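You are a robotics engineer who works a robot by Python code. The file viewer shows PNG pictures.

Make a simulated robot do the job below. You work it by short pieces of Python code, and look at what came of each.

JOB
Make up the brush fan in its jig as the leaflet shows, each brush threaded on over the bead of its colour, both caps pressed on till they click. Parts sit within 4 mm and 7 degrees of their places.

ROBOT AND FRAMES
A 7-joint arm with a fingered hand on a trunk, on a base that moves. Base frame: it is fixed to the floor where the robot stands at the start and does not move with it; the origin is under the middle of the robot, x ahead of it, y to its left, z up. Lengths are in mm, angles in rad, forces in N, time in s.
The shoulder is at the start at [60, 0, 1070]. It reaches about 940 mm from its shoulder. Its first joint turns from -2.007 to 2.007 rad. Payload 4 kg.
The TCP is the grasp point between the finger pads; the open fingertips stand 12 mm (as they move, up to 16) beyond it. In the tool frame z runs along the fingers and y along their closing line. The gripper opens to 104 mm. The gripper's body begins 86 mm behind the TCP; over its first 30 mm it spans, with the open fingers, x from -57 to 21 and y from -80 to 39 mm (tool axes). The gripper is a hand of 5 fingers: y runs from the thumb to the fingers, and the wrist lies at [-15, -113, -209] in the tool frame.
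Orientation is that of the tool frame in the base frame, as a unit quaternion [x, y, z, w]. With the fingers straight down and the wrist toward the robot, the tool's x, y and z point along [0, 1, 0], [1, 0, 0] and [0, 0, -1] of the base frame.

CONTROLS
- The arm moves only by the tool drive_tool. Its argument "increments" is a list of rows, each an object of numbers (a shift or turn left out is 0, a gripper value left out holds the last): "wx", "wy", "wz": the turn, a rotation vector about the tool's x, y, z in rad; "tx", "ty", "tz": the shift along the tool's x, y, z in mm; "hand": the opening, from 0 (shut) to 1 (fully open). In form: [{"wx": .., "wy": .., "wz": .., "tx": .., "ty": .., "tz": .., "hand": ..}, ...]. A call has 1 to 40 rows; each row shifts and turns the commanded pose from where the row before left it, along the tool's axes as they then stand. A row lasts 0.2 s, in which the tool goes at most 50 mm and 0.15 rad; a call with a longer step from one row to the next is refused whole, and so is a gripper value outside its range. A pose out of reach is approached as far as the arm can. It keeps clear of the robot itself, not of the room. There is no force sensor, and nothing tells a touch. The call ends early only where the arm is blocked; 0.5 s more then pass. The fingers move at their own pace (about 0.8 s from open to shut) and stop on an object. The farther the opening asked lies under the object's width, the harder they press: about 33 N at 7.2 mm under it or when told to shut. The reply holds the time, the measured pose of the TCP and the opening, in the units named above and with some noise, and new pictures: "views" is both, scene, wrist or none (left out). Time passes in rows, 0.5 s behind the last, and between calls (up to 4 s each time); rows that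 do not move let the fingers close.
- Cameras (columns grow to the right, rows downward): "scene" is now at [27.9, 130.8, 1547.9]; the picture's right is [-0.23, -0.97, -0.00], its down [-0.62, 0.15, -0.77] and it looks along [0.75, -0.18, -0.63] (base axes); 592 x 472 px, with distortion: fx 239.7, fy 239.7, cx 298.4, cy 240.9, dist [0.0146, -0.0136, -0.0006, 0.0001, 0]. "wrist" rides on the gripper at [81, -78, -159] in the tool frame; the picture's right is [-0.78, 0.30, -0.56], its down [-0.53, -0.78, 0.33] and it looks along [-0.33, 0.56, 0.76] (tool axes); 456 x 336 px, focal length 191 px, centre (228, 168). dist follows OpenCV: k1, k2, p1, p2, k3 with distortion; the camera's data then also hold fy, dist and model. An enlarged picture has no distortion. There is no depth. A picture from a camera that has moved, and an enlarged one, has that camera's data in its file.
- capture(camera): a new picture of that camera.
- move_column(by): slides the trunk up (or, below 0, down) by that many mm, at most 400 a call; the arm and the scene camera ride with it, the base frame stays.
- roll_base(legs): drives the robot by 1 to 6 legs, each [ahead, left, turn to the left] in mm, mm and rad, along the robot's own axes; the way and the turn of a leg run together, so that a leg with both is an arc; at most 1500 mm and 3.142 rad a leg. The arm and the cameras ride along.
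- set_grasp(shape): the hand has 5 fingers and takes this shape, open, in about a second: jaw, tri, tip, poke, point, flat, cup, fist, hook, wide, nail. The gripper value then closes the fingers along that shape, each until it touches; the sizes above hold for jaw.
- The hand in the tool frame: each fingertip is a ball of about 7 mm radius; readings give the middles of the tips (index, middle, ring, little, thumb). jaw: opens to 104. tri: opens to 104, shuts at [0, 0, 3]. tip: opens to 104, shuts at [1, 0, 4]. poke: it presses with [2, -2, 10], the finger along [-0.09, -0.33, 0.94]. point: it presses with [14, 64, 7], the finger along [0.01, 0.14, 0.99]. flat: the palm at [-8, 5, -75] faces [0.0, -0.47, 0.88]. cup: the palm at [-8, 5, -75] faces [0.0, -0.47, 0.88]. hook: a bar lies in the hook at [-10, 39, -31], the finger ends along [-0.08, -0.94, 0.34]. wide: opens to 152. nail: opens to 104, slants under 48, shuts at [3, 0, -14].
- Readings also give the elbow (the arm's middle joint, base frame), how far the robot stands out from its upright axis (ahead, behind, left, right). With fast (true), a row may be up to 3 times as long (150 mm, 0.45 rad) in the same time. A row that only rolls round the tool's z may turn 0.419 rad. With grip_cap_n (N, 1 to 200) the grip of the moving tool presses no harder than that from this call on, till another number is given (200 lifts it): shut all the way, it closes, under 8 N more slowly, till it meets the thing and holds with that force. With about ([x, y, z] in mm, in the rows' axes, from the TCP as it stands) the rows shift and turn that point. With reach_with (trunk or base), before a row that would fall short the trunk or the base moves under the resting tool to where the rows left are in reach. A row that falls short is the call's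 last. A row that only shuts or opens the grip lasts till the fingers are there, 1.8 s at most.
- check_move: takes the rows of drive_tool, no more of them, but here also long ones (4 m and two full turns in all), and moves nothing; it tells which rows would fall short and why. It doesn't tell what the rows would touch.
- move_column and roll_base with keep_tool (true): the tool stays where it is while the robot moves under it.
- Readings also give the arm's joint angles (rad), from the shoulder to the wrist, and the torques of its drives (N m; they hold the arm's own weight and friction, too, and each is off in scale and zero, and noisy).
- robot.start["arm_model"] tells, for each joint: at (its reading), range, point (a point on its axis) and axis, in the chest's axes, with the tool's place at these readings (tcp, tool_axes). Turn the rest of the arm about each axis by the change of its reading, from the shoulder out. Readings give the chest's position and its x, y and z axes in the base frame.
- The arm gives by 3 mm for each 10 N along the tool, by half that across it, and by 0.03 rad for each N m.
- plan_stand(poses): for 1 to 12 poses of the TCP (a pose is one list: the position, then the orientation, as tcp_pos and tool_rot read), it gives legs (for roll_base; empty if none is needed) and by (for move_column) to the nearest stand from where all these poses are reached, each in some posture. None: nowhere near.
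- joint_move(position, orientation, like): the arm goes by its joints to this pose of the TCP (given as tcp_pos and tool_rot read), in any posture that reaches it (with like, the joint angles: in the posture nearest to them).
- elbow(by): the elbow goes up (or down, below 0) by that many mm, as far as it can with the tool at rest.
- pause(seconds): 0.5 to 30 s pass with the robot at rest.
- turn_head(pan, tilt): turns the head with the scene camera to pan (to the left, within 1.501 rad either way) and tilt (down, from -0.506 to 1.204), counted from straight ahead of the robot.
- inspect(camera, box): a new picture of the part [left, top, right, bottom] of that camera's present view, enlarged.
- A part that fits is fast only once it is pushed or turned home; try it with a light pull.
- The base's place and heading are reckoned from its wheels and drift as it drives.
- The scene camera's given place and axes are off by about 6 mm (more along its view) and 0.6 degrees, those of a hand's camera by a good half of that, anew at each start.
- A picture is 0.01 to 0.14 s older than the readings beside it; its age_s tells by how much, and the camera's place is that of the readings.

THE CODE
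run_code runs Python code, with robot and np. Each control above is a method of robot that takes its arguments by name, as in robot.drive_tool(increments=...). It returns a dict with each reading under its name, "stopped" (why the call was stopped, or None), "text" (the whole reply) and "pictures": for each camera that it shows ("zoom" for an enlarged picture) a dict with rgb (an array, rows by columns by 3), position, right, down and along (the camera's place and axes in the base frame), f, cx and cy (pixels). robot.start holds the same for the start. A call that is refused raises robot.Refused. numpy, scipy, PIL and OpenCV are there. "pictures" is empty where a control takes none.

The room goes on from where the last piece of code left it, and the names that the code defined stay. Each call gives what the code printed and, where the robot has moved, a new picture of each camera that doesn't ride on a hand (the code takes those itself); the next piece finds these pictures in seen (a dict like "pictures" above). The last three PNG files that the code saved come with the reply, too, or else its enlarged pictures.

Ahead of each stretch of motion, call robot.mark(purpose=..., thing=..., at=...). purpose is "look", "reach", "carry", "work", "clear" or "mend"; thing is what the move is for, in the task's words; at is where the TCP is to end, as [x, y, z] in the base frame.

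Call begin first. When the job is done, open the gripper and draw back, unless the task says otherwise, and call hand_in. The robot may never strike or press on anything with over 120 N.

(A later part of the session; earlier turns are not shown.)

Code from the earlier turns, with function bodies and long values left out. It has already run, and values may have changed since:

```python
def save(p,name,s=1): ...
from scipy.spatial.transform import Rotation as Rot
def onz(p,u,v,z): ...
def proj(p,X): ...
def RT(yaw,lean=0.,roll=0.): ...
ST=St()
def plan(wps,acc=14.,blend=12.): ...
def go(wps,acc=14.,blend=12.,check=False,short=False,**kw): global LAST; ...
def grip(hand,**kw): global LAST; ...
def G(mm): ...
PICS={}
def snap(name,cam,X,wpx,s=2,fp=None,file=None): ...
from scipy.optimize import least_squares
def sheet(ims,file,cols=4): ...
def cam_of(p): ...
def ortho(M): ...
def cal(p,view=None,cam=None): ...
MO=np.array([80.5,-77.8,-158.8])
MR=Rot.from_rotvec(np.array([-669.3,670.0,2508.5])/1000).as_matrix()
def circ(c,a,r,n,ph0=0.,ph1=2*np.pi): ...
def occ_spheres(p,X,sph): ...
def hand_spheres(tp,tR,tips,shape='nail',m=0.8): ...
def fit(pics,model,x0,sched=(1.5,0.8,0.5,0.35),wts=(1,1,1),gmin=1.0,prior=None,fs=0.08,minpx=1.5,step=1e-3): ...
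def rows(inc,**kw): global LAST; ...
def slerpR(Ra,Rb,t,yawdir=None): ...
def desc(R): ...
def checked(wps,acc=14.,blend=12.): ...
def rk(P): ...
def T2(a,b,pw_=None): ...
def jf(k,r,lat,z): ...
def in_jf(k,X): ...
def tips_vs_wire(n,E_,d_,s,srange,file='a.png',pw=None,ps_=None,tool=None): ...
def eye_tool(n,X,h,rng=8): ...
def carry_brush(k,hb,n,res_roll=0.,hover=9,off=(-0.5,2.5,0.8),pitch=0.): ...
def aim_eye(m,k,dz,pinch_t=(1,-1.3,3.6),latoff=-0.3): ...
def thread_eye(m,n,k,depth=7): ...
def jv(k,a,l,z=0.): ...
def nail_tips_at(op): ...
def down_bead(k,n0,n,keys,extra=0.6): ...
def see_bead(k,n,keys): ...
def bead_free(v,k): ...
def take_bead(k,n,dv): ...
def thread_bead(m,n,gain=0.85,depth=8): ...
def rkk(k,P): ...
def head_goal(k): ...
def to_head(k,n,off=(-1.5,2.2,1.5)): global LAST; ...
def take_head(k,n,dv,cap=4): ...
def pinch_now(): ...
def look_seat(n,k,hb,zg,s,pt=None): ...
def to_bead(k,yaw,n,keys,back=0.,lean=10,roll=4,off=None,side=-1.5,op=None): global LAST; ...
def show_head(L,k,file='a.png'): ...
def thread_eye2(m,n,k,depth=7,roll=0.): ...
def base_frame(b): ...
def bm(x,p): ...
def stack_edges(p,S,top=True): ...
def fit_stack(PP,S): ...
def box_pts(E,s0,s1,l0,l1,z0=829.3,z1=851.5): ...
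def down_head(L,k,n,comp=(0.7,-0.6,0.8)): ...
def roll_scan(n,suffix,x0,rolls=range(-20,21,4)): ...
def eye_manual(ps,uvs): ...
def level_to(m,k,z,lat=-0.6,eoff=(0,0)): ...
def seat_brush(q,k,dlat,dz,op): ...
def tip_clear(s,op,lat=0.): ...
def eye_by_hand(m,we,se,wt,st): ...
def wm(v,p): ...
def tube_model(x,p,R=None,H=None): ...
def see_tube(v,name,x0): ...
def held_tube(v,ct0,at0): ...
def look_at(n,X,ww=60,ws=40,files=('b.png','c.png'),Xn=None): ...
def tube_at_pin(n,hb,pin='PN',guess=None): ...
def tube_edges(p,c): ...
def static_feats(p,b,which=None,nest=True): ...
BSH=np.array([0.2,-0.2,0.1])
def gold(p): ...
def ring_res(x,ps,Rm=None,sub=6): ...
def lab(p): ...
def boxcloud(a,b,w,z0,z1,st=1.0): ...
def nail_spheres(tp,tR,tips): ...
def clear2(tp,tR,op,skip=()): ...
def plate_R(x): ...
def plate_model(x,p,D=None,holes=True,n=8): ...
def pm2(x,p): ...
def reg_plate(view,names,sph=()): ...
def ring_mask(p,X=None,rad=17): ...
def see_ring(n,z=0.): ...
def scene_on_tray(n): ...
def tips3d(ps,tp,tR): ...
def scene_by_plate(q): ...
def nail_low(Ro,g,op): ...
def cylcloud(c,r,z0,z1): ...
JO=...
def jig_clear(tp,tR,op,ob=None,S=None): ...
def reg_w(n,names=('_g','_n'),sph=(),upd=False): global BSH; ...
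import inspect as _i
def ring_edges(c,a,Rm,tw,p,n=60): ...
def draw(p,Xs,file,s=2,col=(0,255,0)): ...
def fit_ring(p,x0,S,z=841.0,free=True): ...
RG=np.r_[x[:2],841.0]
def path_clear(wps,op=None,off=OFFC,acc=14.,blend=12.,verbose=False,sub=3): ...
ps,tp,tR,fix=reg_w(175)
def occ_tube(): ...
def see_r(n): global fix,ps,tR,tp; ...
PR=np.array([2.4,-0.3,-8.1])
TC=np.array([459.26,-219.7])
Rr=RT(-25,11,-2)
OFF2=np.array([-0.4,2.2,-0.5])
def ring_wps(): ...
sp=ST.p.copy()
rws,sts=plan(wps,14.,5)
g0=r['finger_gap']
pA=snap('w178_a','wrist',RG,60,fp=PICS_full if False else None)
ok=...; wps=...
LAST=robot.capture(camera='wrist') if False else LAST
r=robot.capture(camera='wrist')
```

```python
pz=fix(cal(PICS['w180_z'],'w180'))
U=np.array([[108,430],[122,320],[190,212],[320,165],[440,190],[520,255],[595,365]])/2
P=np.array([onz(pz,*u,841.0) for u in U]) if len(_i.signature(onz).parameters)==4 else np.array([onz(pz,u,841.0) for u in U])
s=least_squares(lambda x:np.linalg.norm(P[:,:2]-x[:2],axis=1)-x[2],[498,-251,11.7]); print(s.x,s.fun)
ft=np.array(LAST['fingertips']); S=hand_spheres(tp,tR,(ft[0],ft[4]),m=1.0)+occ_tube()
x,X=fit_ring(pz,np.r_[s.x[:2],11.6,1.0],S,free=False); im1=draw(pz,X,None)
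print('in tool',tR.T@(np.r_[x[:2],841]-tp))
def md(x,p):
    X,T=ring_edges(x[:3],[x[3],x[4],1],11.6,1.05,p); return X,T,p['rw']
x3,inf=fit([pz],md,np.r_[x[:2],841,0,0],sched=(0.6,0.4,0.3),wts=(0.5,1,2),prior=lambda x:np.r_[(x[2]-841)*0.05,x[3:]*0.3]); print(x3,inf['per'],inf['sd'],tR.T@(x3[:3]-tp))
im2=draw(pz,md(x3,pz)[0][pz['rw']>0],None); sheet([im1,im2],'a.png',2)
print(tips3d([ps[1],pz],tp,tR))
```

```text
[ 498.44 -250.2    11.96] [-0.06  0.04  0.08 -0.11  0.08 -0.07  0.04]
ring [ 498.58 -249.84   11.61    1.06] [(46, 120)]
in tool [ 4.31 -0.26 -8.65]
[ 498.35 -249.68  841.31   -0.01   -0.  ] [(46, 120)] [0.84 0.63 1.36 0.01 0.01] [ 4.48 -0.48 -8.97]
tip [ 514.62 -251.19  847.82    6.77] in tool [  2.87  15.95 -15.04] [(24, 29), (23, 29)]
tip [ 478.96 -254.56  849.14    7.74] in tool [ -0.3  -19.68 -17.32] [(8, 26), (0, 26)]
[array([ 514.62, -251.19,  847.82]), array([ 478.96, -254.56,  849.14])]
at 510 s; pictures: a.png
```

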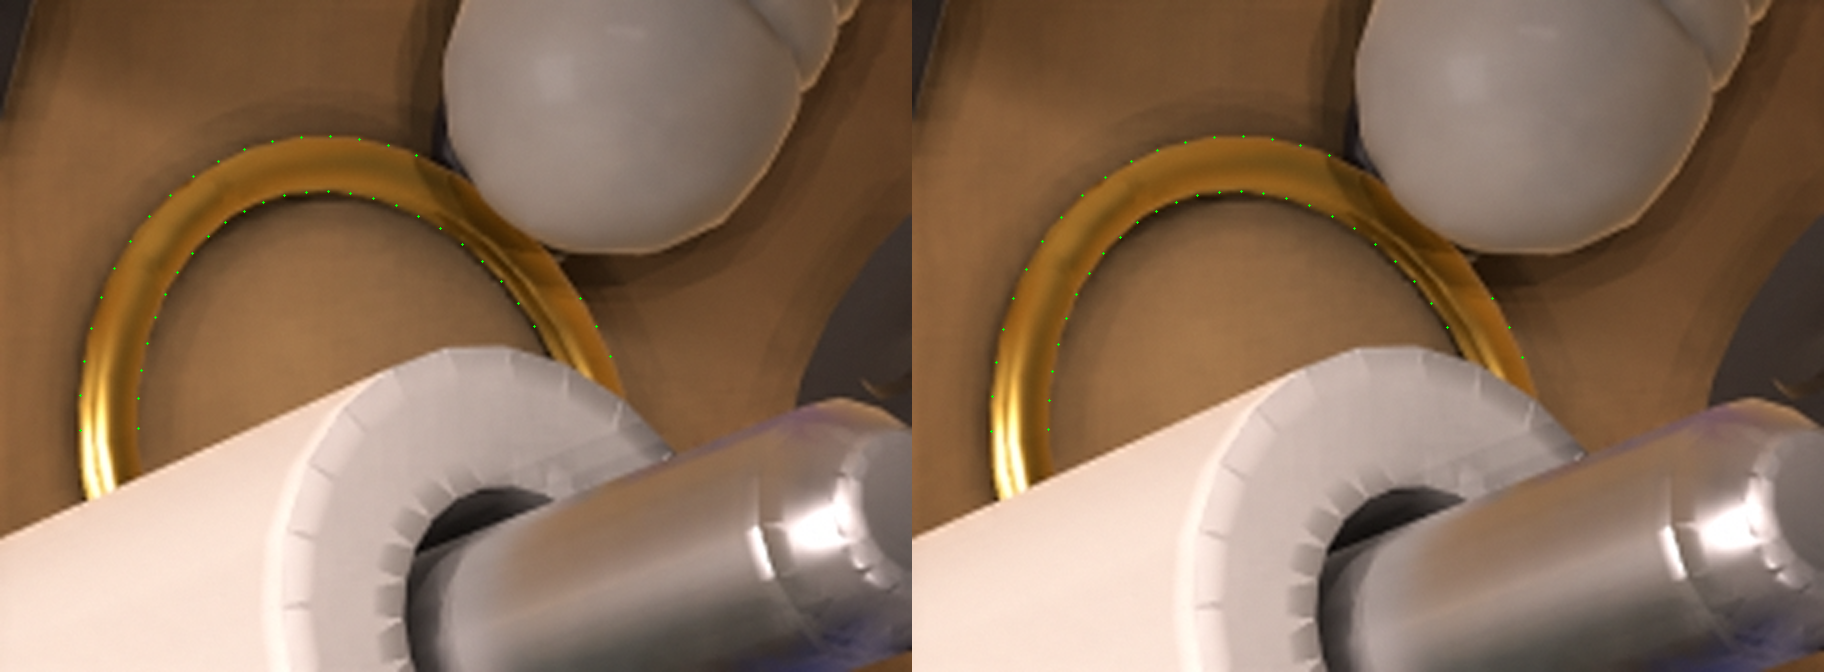

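```python
ks=[k for k,p in PICS.items() if k.startswith('w') and k.endswith('_g') and p.get('read',{}).get('shape')=='nail']
print([(k,PICS[k]['read']['finger_gap']) for k in ks])
import cv2
def tool_proj(p,Xt):
    v=k_view(p); tp_,tR_=v; return proj(p,tp_+np.atleast_2d(Xt)@tR_.T)
def raw_tool(p):
    q=cal(p,None,'wrist'); o,M=cam_of(q); R=ortho(M)@MR.T; return q,o-R@MO,R
def tile(k,Xt,half=14,size=420,gam=0.55):
    q,tp_,tR_=raw_tool(PICS[k]); X=tp_+tR_@Xt; u=proj(q,X); sc=q['f']/((X-q['position'])@q['along']); h=half*sc
    A=np.array([[size/(2*h),0,-(u[0]-h)*size/(2*h)],[0,size/(2*h),-(u[1]-h)*size/(2*h)]])
    im=cv2.warpAffine(q['rgb'],A,(size,size),flags=cv2.INTER_CUBIC); im=(255*(im/255.)**gam).astype(np.uint8); cv2.putText(im,k,(5,15),0,0.5,(0,255,0),1); return im
sel=[k for k in ks if PICS[k]['read']['finger_gap']>15][-14:]
sel=[k for k in ks if PICS[k]['read']['finger_gap']>15]
sel=sel[::max(1,len(sel)//6)][:6]
sheet([tile(k,np.array(PICS[k]['read']['fingertips'][j])+[0,0,3]) for j in (0,4) for k in sel],'a.png',6)
```

```text
[('w33_g', 25.4), ('w34_g', 24.4), ('w35_g', 20.8), ('w36_g', 8.5), ('w37_g', 6.6), ('w38_g', 6.6), ('w39_g', 6.5), ('w40_g', 6.5), ('w41_g', 6.5), ('w42_g', 6.5), ('w43_g', 6.6), ('w57_g', 20.3), ('w58_g', 6.8), ('w59_g', 6.8), ('w60_g', 6.3), ('w61_g', 6.3), ('w62_g', 6.3), ('w63_g', 5.9), ('w64_g', 22.0), ('w93_g', 21.2), ('w94_g', 7.3), ('w95_g', 8.0), ('w96_g', 8.0), ('w97_g', 8.0), ('w98_g', 22.0), ('w108_g', 24.1), ('w109_g', 8.0), ('w110_g', 8.0), ('w111_g', 8.0), ('w112_g', 8.0), ('w113_g', 21.9), ('w122_g', 25.6), ('w123_g', 8.0), ('w124_g', 8.1), ('w125_g', 8.1), ('w126_g', 8.1), ('w127_g', 22.6), ('w137_g', 20.0), ('w138_g', 8.4), ('w139_g', 8.3), ('w140_g', 8.3), ('w141_g', 8.3), ('w142_g', 21.5), ('w159_g', 92.1), ('w160_g',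 22.9), ('w161_g', 7.9), ('w162_g', 7.8), ('w163_g', 7.8), ('w164_g', 22.4), ('w165_g', 27.2), ('w166_g', 27.2), ('w167_g', 0.0), ('w168_g', 26.9), ('w169_g', 26.9), ('w170_g', 18.6), ('w171_g', 16.4), ('w172_g', 0.0), ('w173_g', 0.0), ('w174_g', 29.2), ('w175_g', 29.2), ('w176_g', 29.8), ('w177_g', 29.8), ('w180_g', 21.2)]
at 510 s; pictures: none, as the robot has not moved
```

View /tmp/a.png

```text
The path /tmp/a.png does not exist. Please provide a valid path.
```

```python
sel=['w159_g','w165_g','w169_g','w170_g','w171_g']
sheet([tile(k,np.array(PICS[k]['read']['fingertips'][j])+[0,0,3],size=360) for j in (0,4) for k in sel],'a.png',5)
import os; print(os.getcwd())
```

```text
/workdir/runs/start0
at 510 s; pictures: a.png
```

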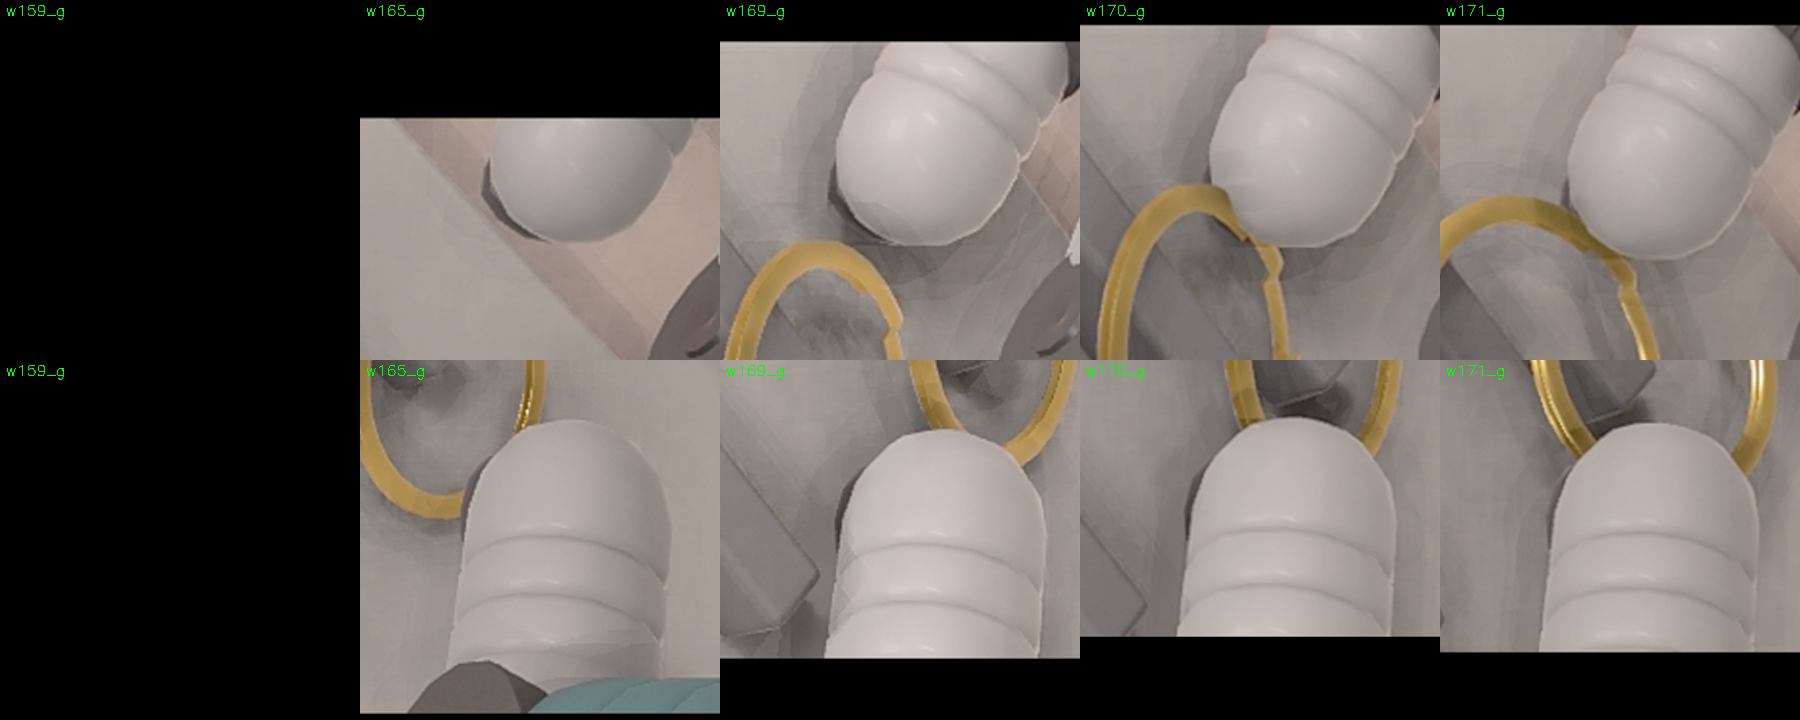

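```python
def rtool(p):
    rd=p['read']; return np.array(rd['tcp_pos']),Rot.from_quat(rd['tool_rot']).as_matrix()
cand=[]
for k,p in PICS.items():
    if 'read' not in p or 'fingertips' not in p['read']: continue
    tp_,tR_=rtool(p); ft=np.array(p['read']['fingertips'])
    for j in (0,4):
        X=tp_+tR_@ft[j]; u=proj(p,X); Hh,Ww=p['rgb'].shape[:2]; sc=p['f']/((X-p['position'])@p['along'])
        if 7*sc<u[0]<Ww-7*sc and 7*sc<u[1]<Hh-7*sc:
            d=tR_.T@(np.array(p['position'])-X); d/=np.linalg.norm(d); sg=1 if j==0 else -1
            nrm=np.array([0,sg*0.15,1.]) if p['read']['shape']=='nail' else np.array([0,sg*0.9,0.4])
            cand.append((round(float(d@nrm),2),k,j,p['read']['shape'],round(sc,1),d.round(2)))
cand.sort(key=lambda c:-c[0]); 
for j in (0,4): 
    for c in [c for c in cand if c[2]==j][:10]: print(c)
def tile2(k,j,half=16,size=360,gam=0.6):
    p=PICS[k]; tp_,tR_=rtool(p); X=tp_+tR_@np.array(p['read']['fingertips'][j]); u=proj(p,X); sc=p['f']/((X-p['position'])@p['along']); h=half*sc
    A=np.array([[size/(2*h),0,-(u[0]-h)*size/(2*h)],[0,size/(2*h),-(u[1]-h)*size/(2*h)]])
    im=cv2.warpAffine(p['rgb'],A,(size,size),flags=cv2.INTER_CUBIC); im=(255*(im/255.)**gam).astype(np.uint8); cv2.putText(im,k,(5,15),0,0.5,(0,255,0),1); return im
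sheet([tile2(c[1],j) for j in (0,4) for c in [c for c in cand if c[2]==j][:10:2]],'a.png',5)
```

```text
(-0.07, 's82_h', 0, 'tip', np.float64(3.4), array([ 0.5 ,  0.29, -0.82]))
(-0.08, 's81_n', 0, 'tip', np.float64(1.8), array([ 0.5 ,  0.28, -0.82]))
(-0.08, 's81_h', 0, 'tip', np.float64(3.5), array([ 0.5 ,  0.28, -0.82]))
(-0.13, 's80_a', 0, 'tri', np.float64(2.2), array([ 0.61,  0.2 , -0.77]))
(-0.13, 's80_v', 0, 'tri', np.float64(4.4), array([ 0.61,  0.2 , -0.77]))
(-0.22, 's84_g', 0, 'tip', np.float64(3.7), array([ 0.55,  0.13, -0.82]))
(-0.22, 's84_m', 0, 'tip', np.float64(1.7), array([ 0.55,  0.13, -0.82]))
(-0.23, 's83_g', 0, 'tip', np.float64(3.6), array([ 0.55,  0.11, -0.83]))
(-0.23, 's83_m', 0, 'tip', np.float64(1.7), array([ 0.55,  0.11, -0.83]))
(-0.23, 's155_g', 0, 'tip', np.float64(4.5), array([ 0.49,  0.13, -0.86]))
(0.46, 's151_g', 4, 'tip', np.float64(3.5), array([ 0.28, -0.77, -0.58]))
(0.45, 's153_g', 4, 'tip', np.float64(3.4), array([ 0.28, -0.76, -0.58]))
(0.44, 's152_g', 4, 'tip', np.float64(3.4), array([ 0.28, -0.75, -0.6 ]))
(0.37, 's32_h', 4, 'tip', np.float64(3.5), array([-0.2 , -0.71, -0.67]))
(0.36, 's31_g', 4, 'tip', np.float64(1.4), array([-0.19, -0.7 , -0.69]))
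(0.36, 's31_h', 4, 'tip', np.float64(3.4), array([-0.19, -0.7 , -0.69]))
(0.35, 's28_g', 4, 'tip', np.float64(2.1), array([-0.21, -0.69, -0.69]))
(0.35, 's28_f0', 4, 'tip', np.float64(2.4), array([-0.21, -0.69, -0.69]))
(0.35, 's28_f4', 4, 'tip', np.float64(2.4), array([-0.21, -0.69, -0.69]))
(0.32, 's30_g', 4, 'tip', np.float64(1.4), array([-0.2 , -0.67, -0.71]))
at 510 s; pictures: a.png
```

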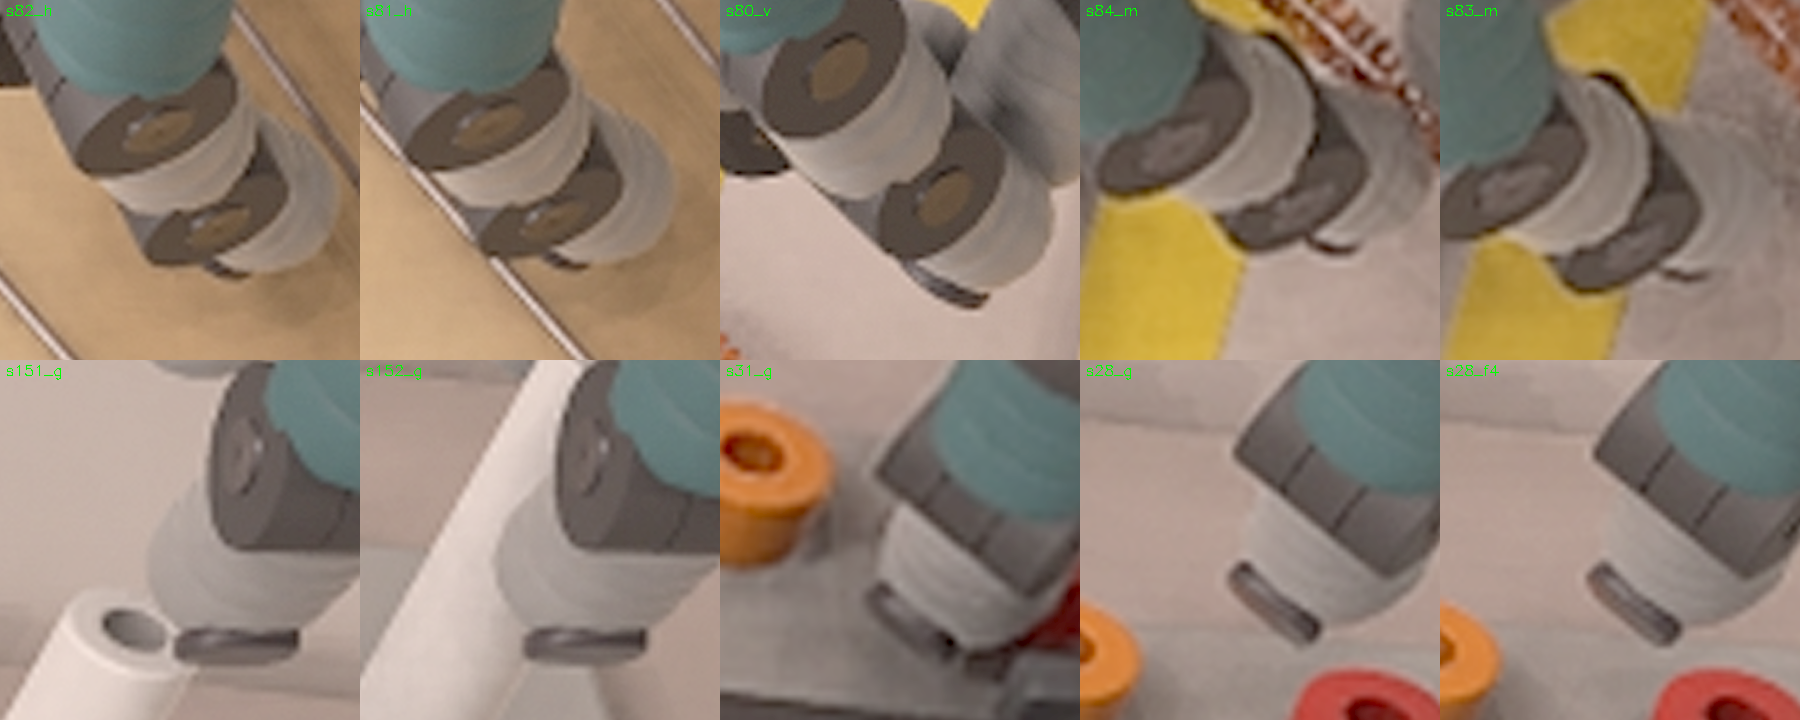

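```python
def tile3(k,j,half=16,size=600,gam=0.6):
    p=PICS[k]; tp_,tR_=rtool(p); X=tp_+tR_@np.array(p['read']['fingertips'][j]); u=proj(p,X); sc=p['f']/((X-p['position'])@p['along']); h=half*sc
    im=tile2(k,j,half,size,gam).copy(); s=size/(2*h)
    for a,col in zip(np.eye(3),((255,0,0),(0,200,0),(0,0,255))):
        v=(proj(p,X+tR_@a*10)-u)*s; cv2.line(im,(size//2,size//2),(int(size/2+v[0]),int(size/2+v[1])),col,1)
    print(k,p['read']['fingertips'][j],p['read']['finger_gap']); return im
sheet([tile3('s151_g',4),tile3('s153_g',4),tile3('s32_h',4),tile3('s28_f4',4),tile3('s80_v',0),tile3('w169_g',0)],'a.png',3)
for k in ('w169_g','w170_g','w171_g','w177_g','w180_g'): print(k,PICS[k]['read']['fingertips'][0],PICS[k]['read']['fingertips'][4],PICS[k]['read']['finger_gap'],PICS[k]['read']['clock'])
```

```text
s151_g [0.1, -19.0, 2.9] 25.4
s153_g [0.4, -11.6, 3.5] 2.1
s32_h [-0.3, -6.8, 2.9] 0.0
s28_f4 [-0.8, -19.7, 3.5] 25.3
s80_v [8.3, 3.3, 3.6] 0.0
w169_g [1.6, 20.7, -13.7] 26.9
w169_g [1.6, 20.7, -13.7] [3.6, -21.8, -14.7] 26.9 494.2
w170_g [2.6, 16.4, -12.3] [2.8, -18.6, -15.1] 18.6 495.5
w171_g [2.6, 16.4, -12.3] [3.1, -17.4, -14.5] 16.4 497.7
w177_g [2.2, 21.7, -13.9] [1.2, -21.9, -15.1] 29.8 508.6
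w180_g [2.5, 15.8, -14.8] [1.8, -19.3, -16.5] 21.2 509.5
at 510 s; pictures: a.png
```

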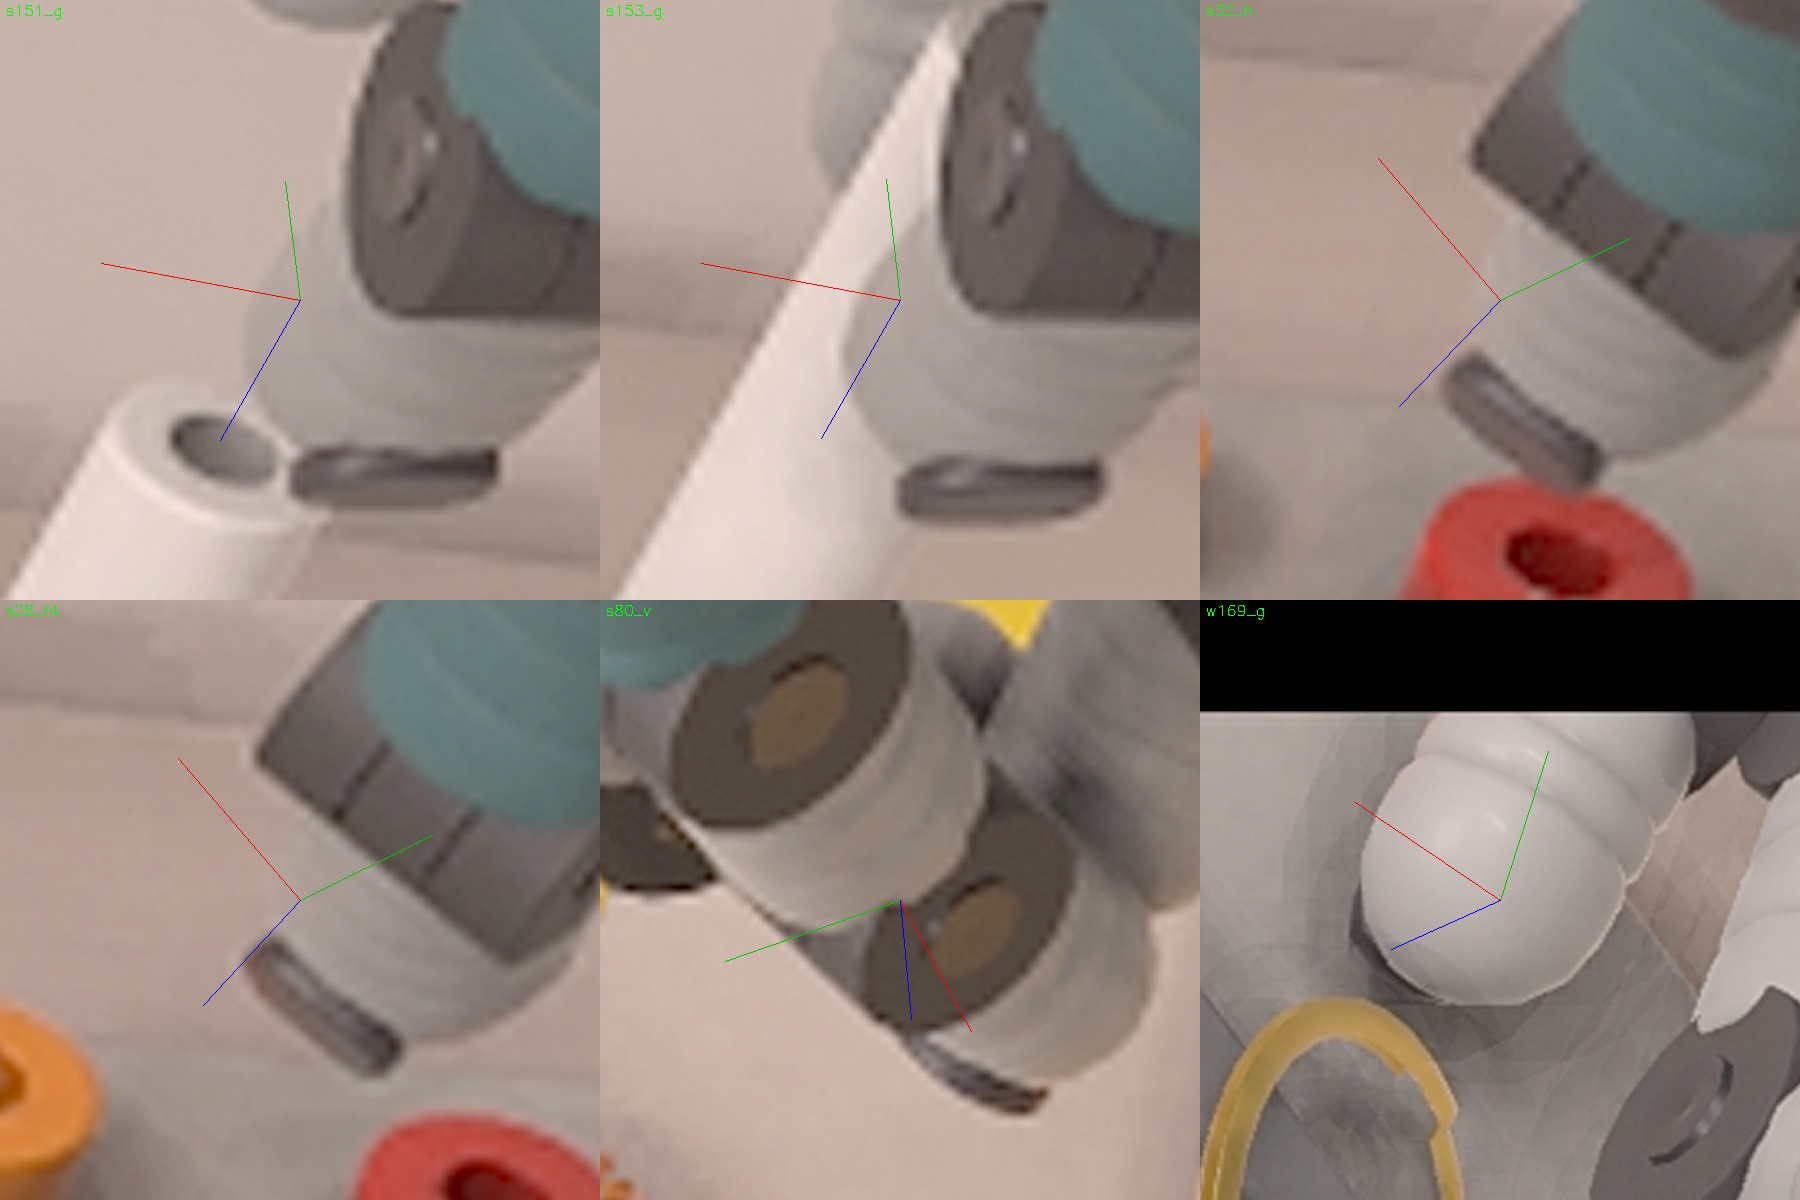

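```python
r=rows([dict(tz=-1.5),dict(tz=-1.5)],grip_cap_n=5)
go([dict(p=ST.p+[-1,-2,2.5],v=4.),dict(p=ST.p+[-7,-9,6],v=8.)],blend=2,grip_cap_n=2)
RG2=RG+[-7,-6,4]
look_at(181,RG2,60,40); ps,tp,tR,fix=reg_w(181); print(tp,desc(tR),LAST['fingertips'],LAST['finger_gap'])
```

```text
t 510.6 tcp [ 499.1 -254.2  835.5] err [0.4  2.74 1.5 ] rot err(mrad) [ 1. 11. 11.] gap 19.3 stopped None
   tips [3.5, 17.0, -13.4] [2.3, -18.1, -15.1] q [-0.634, 0.48, 0.017, 2.414, -2.222, 0.497, 2.819] chest [124.0, -423.7, 1070.1]
[[3.5, 17.0, -13.4], [-8.8, -2.9, -55.3], [-24.7, -6.8, -63.5], [-35.7, -7.1, -68.4], [2.3, -18.1, -15.1]]
t 511.9 tcp [ 491.3 -262.4  840.2] err [-0.4   3.54  0.2 ] rot err(mrad) [ 1. 11. 11.] gap 18.9 stopped None
   tips [2.9, 15.4, -14.3] [1.9, -19.4, -13.8] q [-0.62, 0.445, 0.019, 2.447, -2.236, 0.496, 2.82] chest [124.0, -423.7, 1070.2]
reg [-0.42  0.67  0.5  -2.11 -1.88  3.74] [(25, 268), (131, 268)] tool-cmd [-0.36  2.48 -0.2 ]
[ 491.34 -263.46  839.81] (0.22358990906717036, array([ 0.06, -1.4 , -0.  ])) [[2.9, 15.4, -14.3], [-9.1, -3.0, -51.8], [-25.1, -6.0, -60.0], [-36.4, -8.4, -65.6], [1.9, -19.4, -13.8]] 18.9
at 512 s; pictures: scene, b.png, c.png
```

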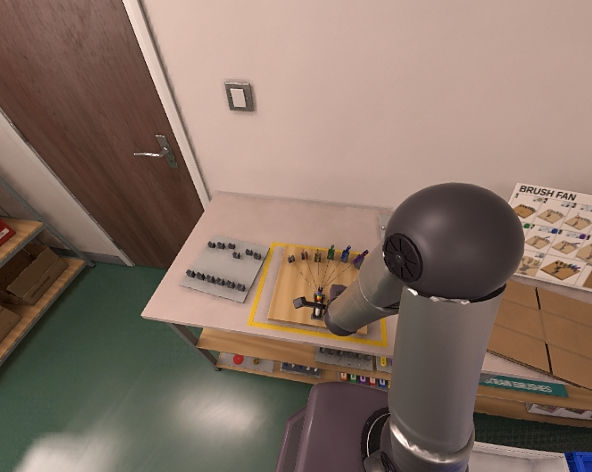

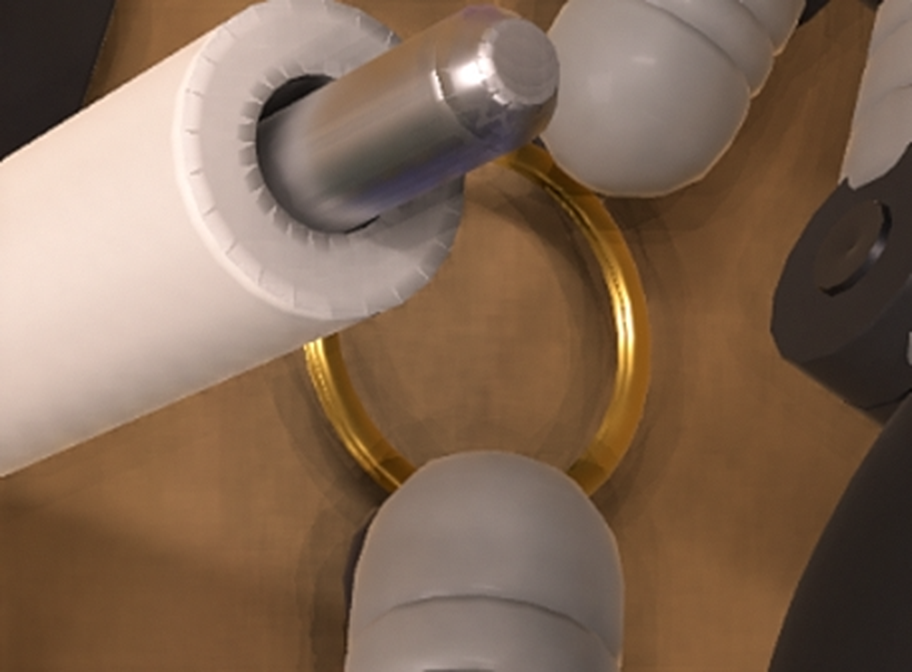

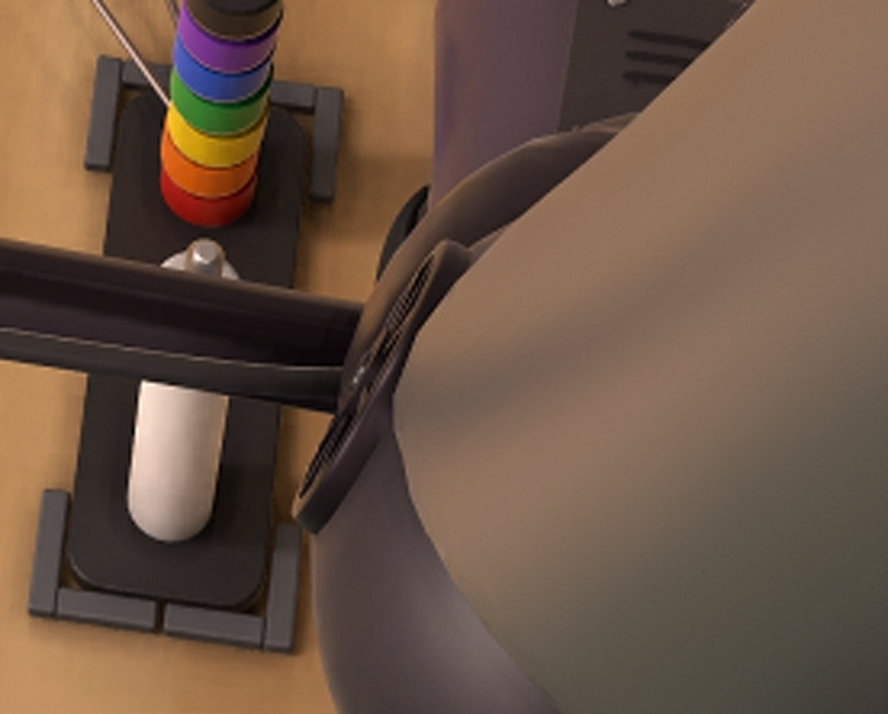

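```python
def held_ring(p,tp,tR,x0,S):
    def md(x,p):
        X,T=ring_edges(tp+tR@x[:3],tR@np.array([x[3],x[4],1]),11.6,1.05,p); return X,T,p['rw']
    p['gmin']=0.5; p['rw']=np.ones(120); p['rw']=1.0*~occ_spheres(p,md(x0,p)[0],S)
    x,inf=fit([p],md,x0,sched=(1.2,0.8,0.5,0.3),wts=(0.5,1,2),prior=lambda x:np.r_[(x[2]+7.6)*0.1,x[3:]*0.3]); print('held',x.round(2),inf['per'],inf['sd'].round(2)); return x,draw(p,md(x,p)[0][p['rw']>0],None)
ft=np.array(LAST['fingertips']); S=hand_spheres(tp,tR,(ft[0],ft[4]),m=1.0)+occ_tube()
pnew=snap('w181_b','wrist',RG2,60); pnew=fix(cal(pnew,'w181'))
U=np.array([[316,360],[350,440],[395,478],[600,470],[632,380],[622,270],[570,185],[525,157]])/2
zc=(tp+tR@[2,-2,-7.6])[2]
P=np.array([onz(ps[0],*u,zc) for u in U]) if len(_i.signature(onz).parameters)==4 else np.array([onz(ps[0],u,zc) for u in U])
s=least_squares(lambda x:np.linalg.norm(P[:,:2]-x[:2],axis=1)-x[2],[491,-261,11.7]); c0_=tR.T@(np.r_[s.x[:2],zc]-tp); print(s.x,c0_)
xa,im1=held_ring(ps[0],tp,tR,np.r_[c0_,0,0],S); xb_,im2=held_ring(pnew,tp,tR,xa,S); sheet([im1,im2],'a.png',2)
```

```text
[ 490.27 -258.77   12.29] [ 4.7  -0.86 -7.57]
held [ 4.68 -1.06 -8.01 -0.01  0.02] [(51, 120)] [0.4  0.34 0.7  0.01 0.01]
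held [ 4.72 -1.07 -8.05 -0.02  0.01] [(51, 120)] [0.4  0.34 0.71 0.01 0.01]
at 512 s; pictures: a.png
```

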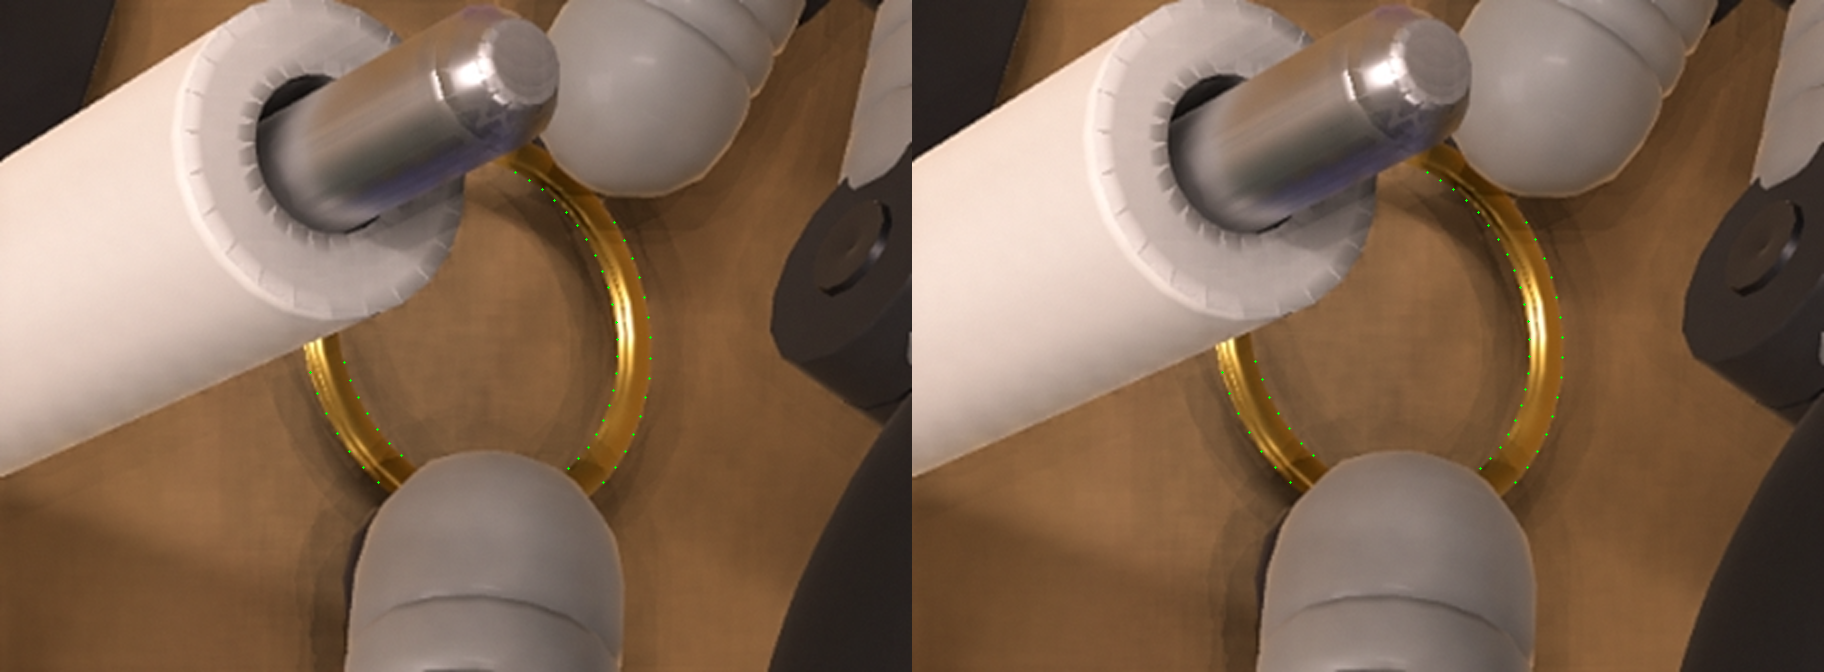

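```python
PR=np.array([5.0,-1.2,-8.0]); Rr=RT(-25,8,-2); OFF2=np.array([-0.4,2.3,-0.4])
wps=ring_wps()[1:]; wps[-1]['p']=wps[-1]['p']+[0,0,1.0]
wps[0]['p']=np.array([481,-266,868.]); wps[1]['p']=np.array([472,-262,908.])
w=path_clear(wps,op=19.9,off=OFF2,blend=5)
if min(w.values())>1.2 and checked(wps,blend=5):
    robot.mark(purpose='carry',thing='gold ring',at=[round(float(v),1) for v in np.r_[TC,848.5]-Rr@PR])
    go(wps,blend=5)
    look_at(182,np.r_[TC,851],70,40); ps,tp,tR,fix=reg_w(182); print(tp,desc(tR),LAST['fingertips'],LAST['finger_gap'],tp+tR@PR)
```

```text
20 rows {'tube': 2.3, 'pn': 5.7, 'stack': 13.7, 'pf': 18.1, 'wires': 15.2}
20 rows: every row is in reach
t 516.4 tcp [ 458.2 -223.4  844.5] err [-1.18  2.71  2.47] rot err(mrad) [-1. 12. 12.] gap 19.5 stopped None
   tips [2.9, 15.4, -14.3] [1.9, -19.8, -15.2] q [-0.918, 0.469, 0.024, 2.389, -1.573, 0.641, 2.897] chest [123.8, -423.5, 1070.2]
reg [-0.31  1.37  0.45  1.63  1.55 -5.17] [(29, 268), (145, 268)] tool-cmd [0.03 0.65 0.24]
[ 459.4  -225.46  842.26] (-24.17407947156358, array([ 7.47, -1.64, -0.21])) [[2.9, 15.4, -14.3], [-9.1, -3.0, -51.8], [-25.2, -6.4, -59.3], [-36.3, -7.8, -64.9], [1.9, -19.8, -15.2]] 19.5 [ 459.69 -221.29  850.81]
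at 516 s; pictures: scene, b.png, c.png
```

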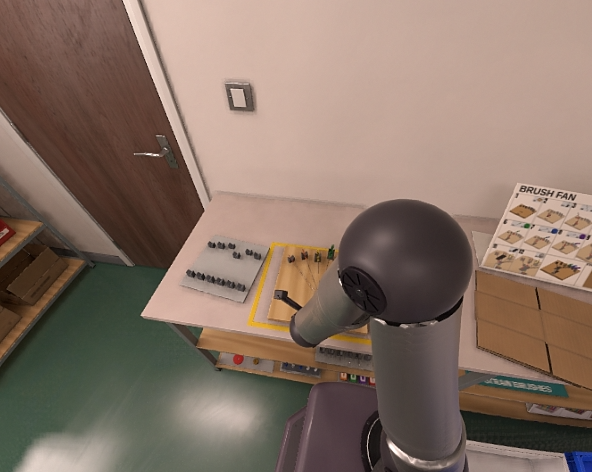

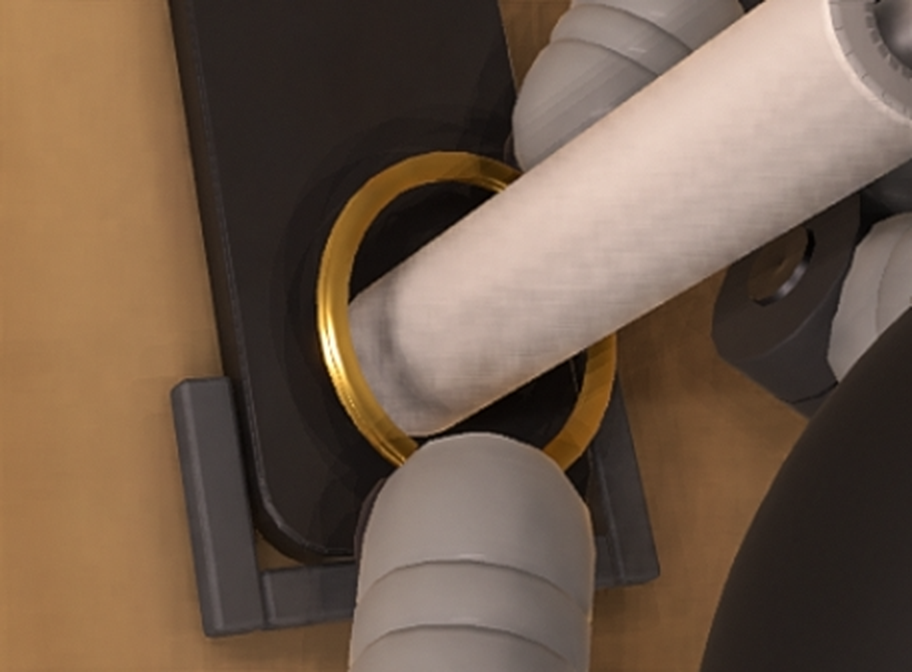

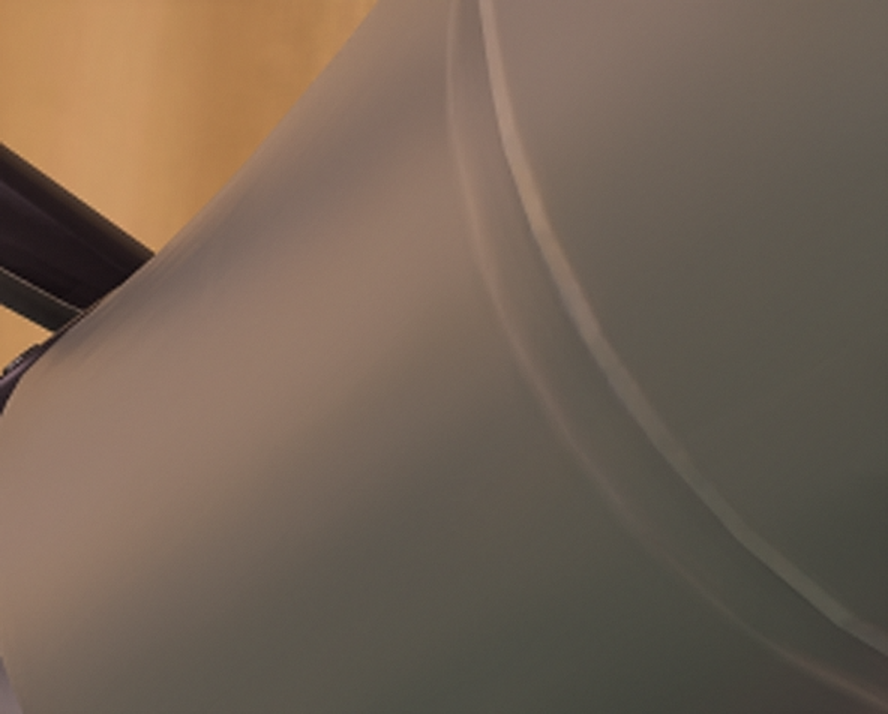

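```python
ft=np.array(LAST['fingertips']); S=hand_spheres(tp,tR,(ft[0],ft[4]),m=1.0)+[s for s in occ_tube() if s[0][2]>856]
xa,im1=held_ring(ps[0],tp,tR,np.r_[PR,0,0],S); print('ring world',tp+tR@xa[:3],'tube',TC)
im2=draw(ps[1],static_feats(ps[1],BSH)[0],None); sheet([im1,im2],'a.png',2)
print(jig_clear(tp,tR,20.),jig_clear(tp+[0,1,-2.5],tR,26.))
```

```text
held [ 4.78 -0.41 -8.67 -0.01 -0.  ] [(71, 120)] [0.21 0.24 0.42 0.01 0.01]
ring world [ 460.27 -221.89  851.47] tube [ 459.26 -219.7 ]
({'tube': 2.5, 'pn': 15.6, 'stack': 13.9, 'pf': 23.5, 'wires': 24.0}, 3.0) ({'tube': 2.4, 'pn': 14.9, 'stack': 12.6, 'pf': 23.1, 'wires': 23.6}, 0.4)
at 516 s; pictures: a.png
```

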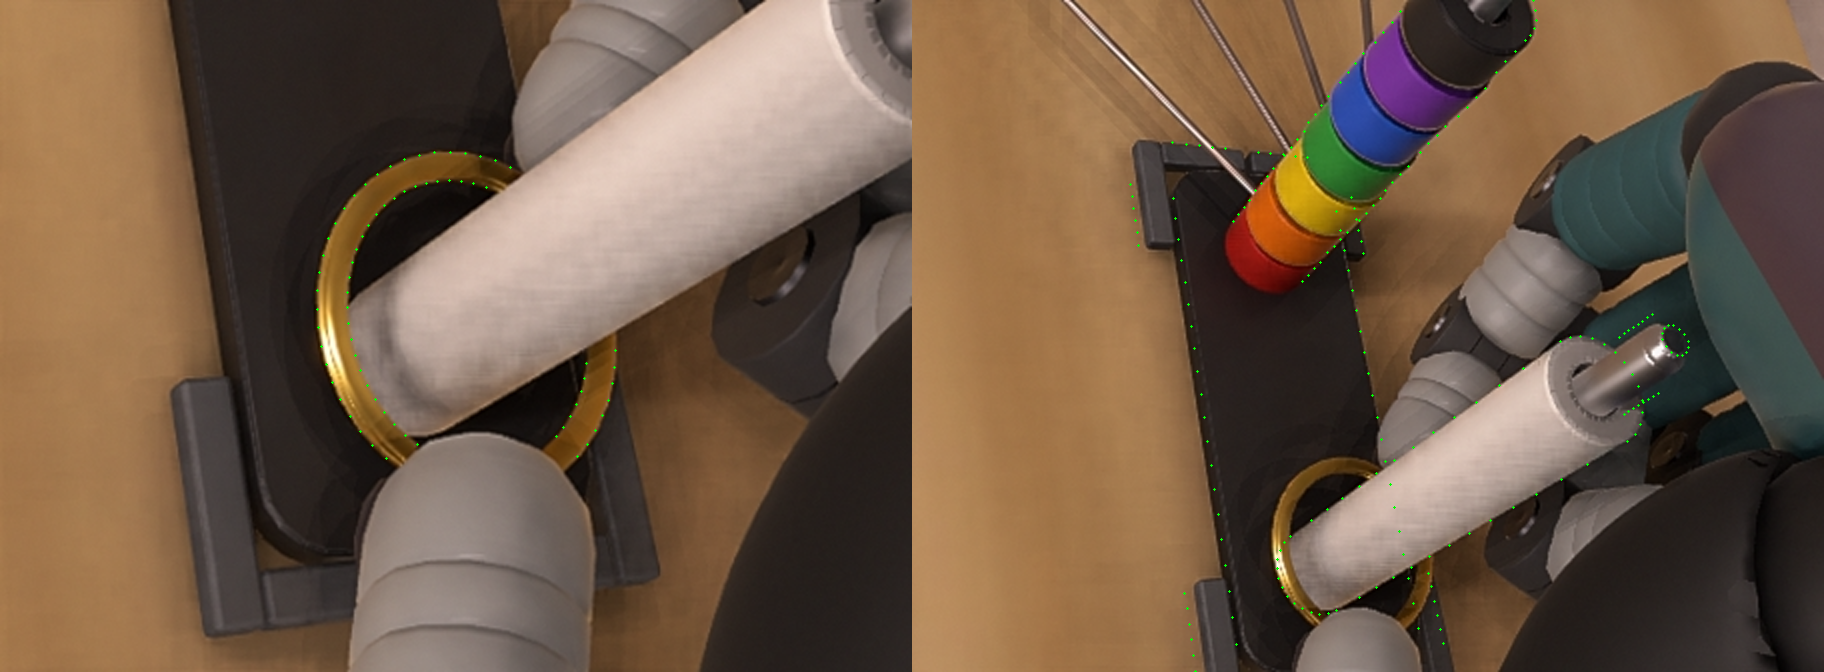

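```python
go(dict(p=ST.p+[-0.8,1.6,-3.4],v=2.5))
robot.mark(purpose='clear',thing='gold ring',at=[round(float(v),1) for v in ST.p])
rows([dict(hand=G(22)),dict(hand=G(25)),dict(hand=G(28)),dict()])
look_at(183,np.r_[TC,848],70,40); ps,tp,tR,fix=reg_w(183); print(tp,desc(tR))
```

```text
t 517.1 tcp [ 457.3 -221.6  840.1] err [-1.28  2.91  1.47] rot err(mrad) [ 0. 10. 12.] gap 19.5 stopped None
   tips [2.9, 15.4, -14.3] [1.9, -19.8, -15.2] q [-0.951, 0.478, -0.003, 2.384, -1.569, 0.63, 2.908] chest [123.9, -422.7, 1069.3]
t 518.4 tcp [ 457.1 -221.7  839.8] err [-1.48  2.81  1.17] rot err(mrad) [-1. 11. 15.] gap 27.8 stopped None
   tips [2.9, 20.5, -14.5] [2.2, -22.3, -14.1] q [-0.953, 0.482, -0.003, 2.386, -1.573, 0.632, 2.913] chest [124.0, -422.7, 1069.3]
[[2.9, 20.5, -14.5], [-9.0, -3.0, -47.4], [-25.1, -7.1, -55.2], [-36.3, -8.4, -62.3], [2.2, -22.3, -14.1]]
reg [-0.8   0.52  0.33 -3.56 -1.57  6.34] [(51, 268), (159, 268)] tool-cmd [-1.45  2.26  1.47]
[ 457.13 -222.25  840.1 ] (-24.99390306409868, array([ 7.61, -1.31, -0.18]))
at 518 s; pictures: scene, b.png, c.png
```

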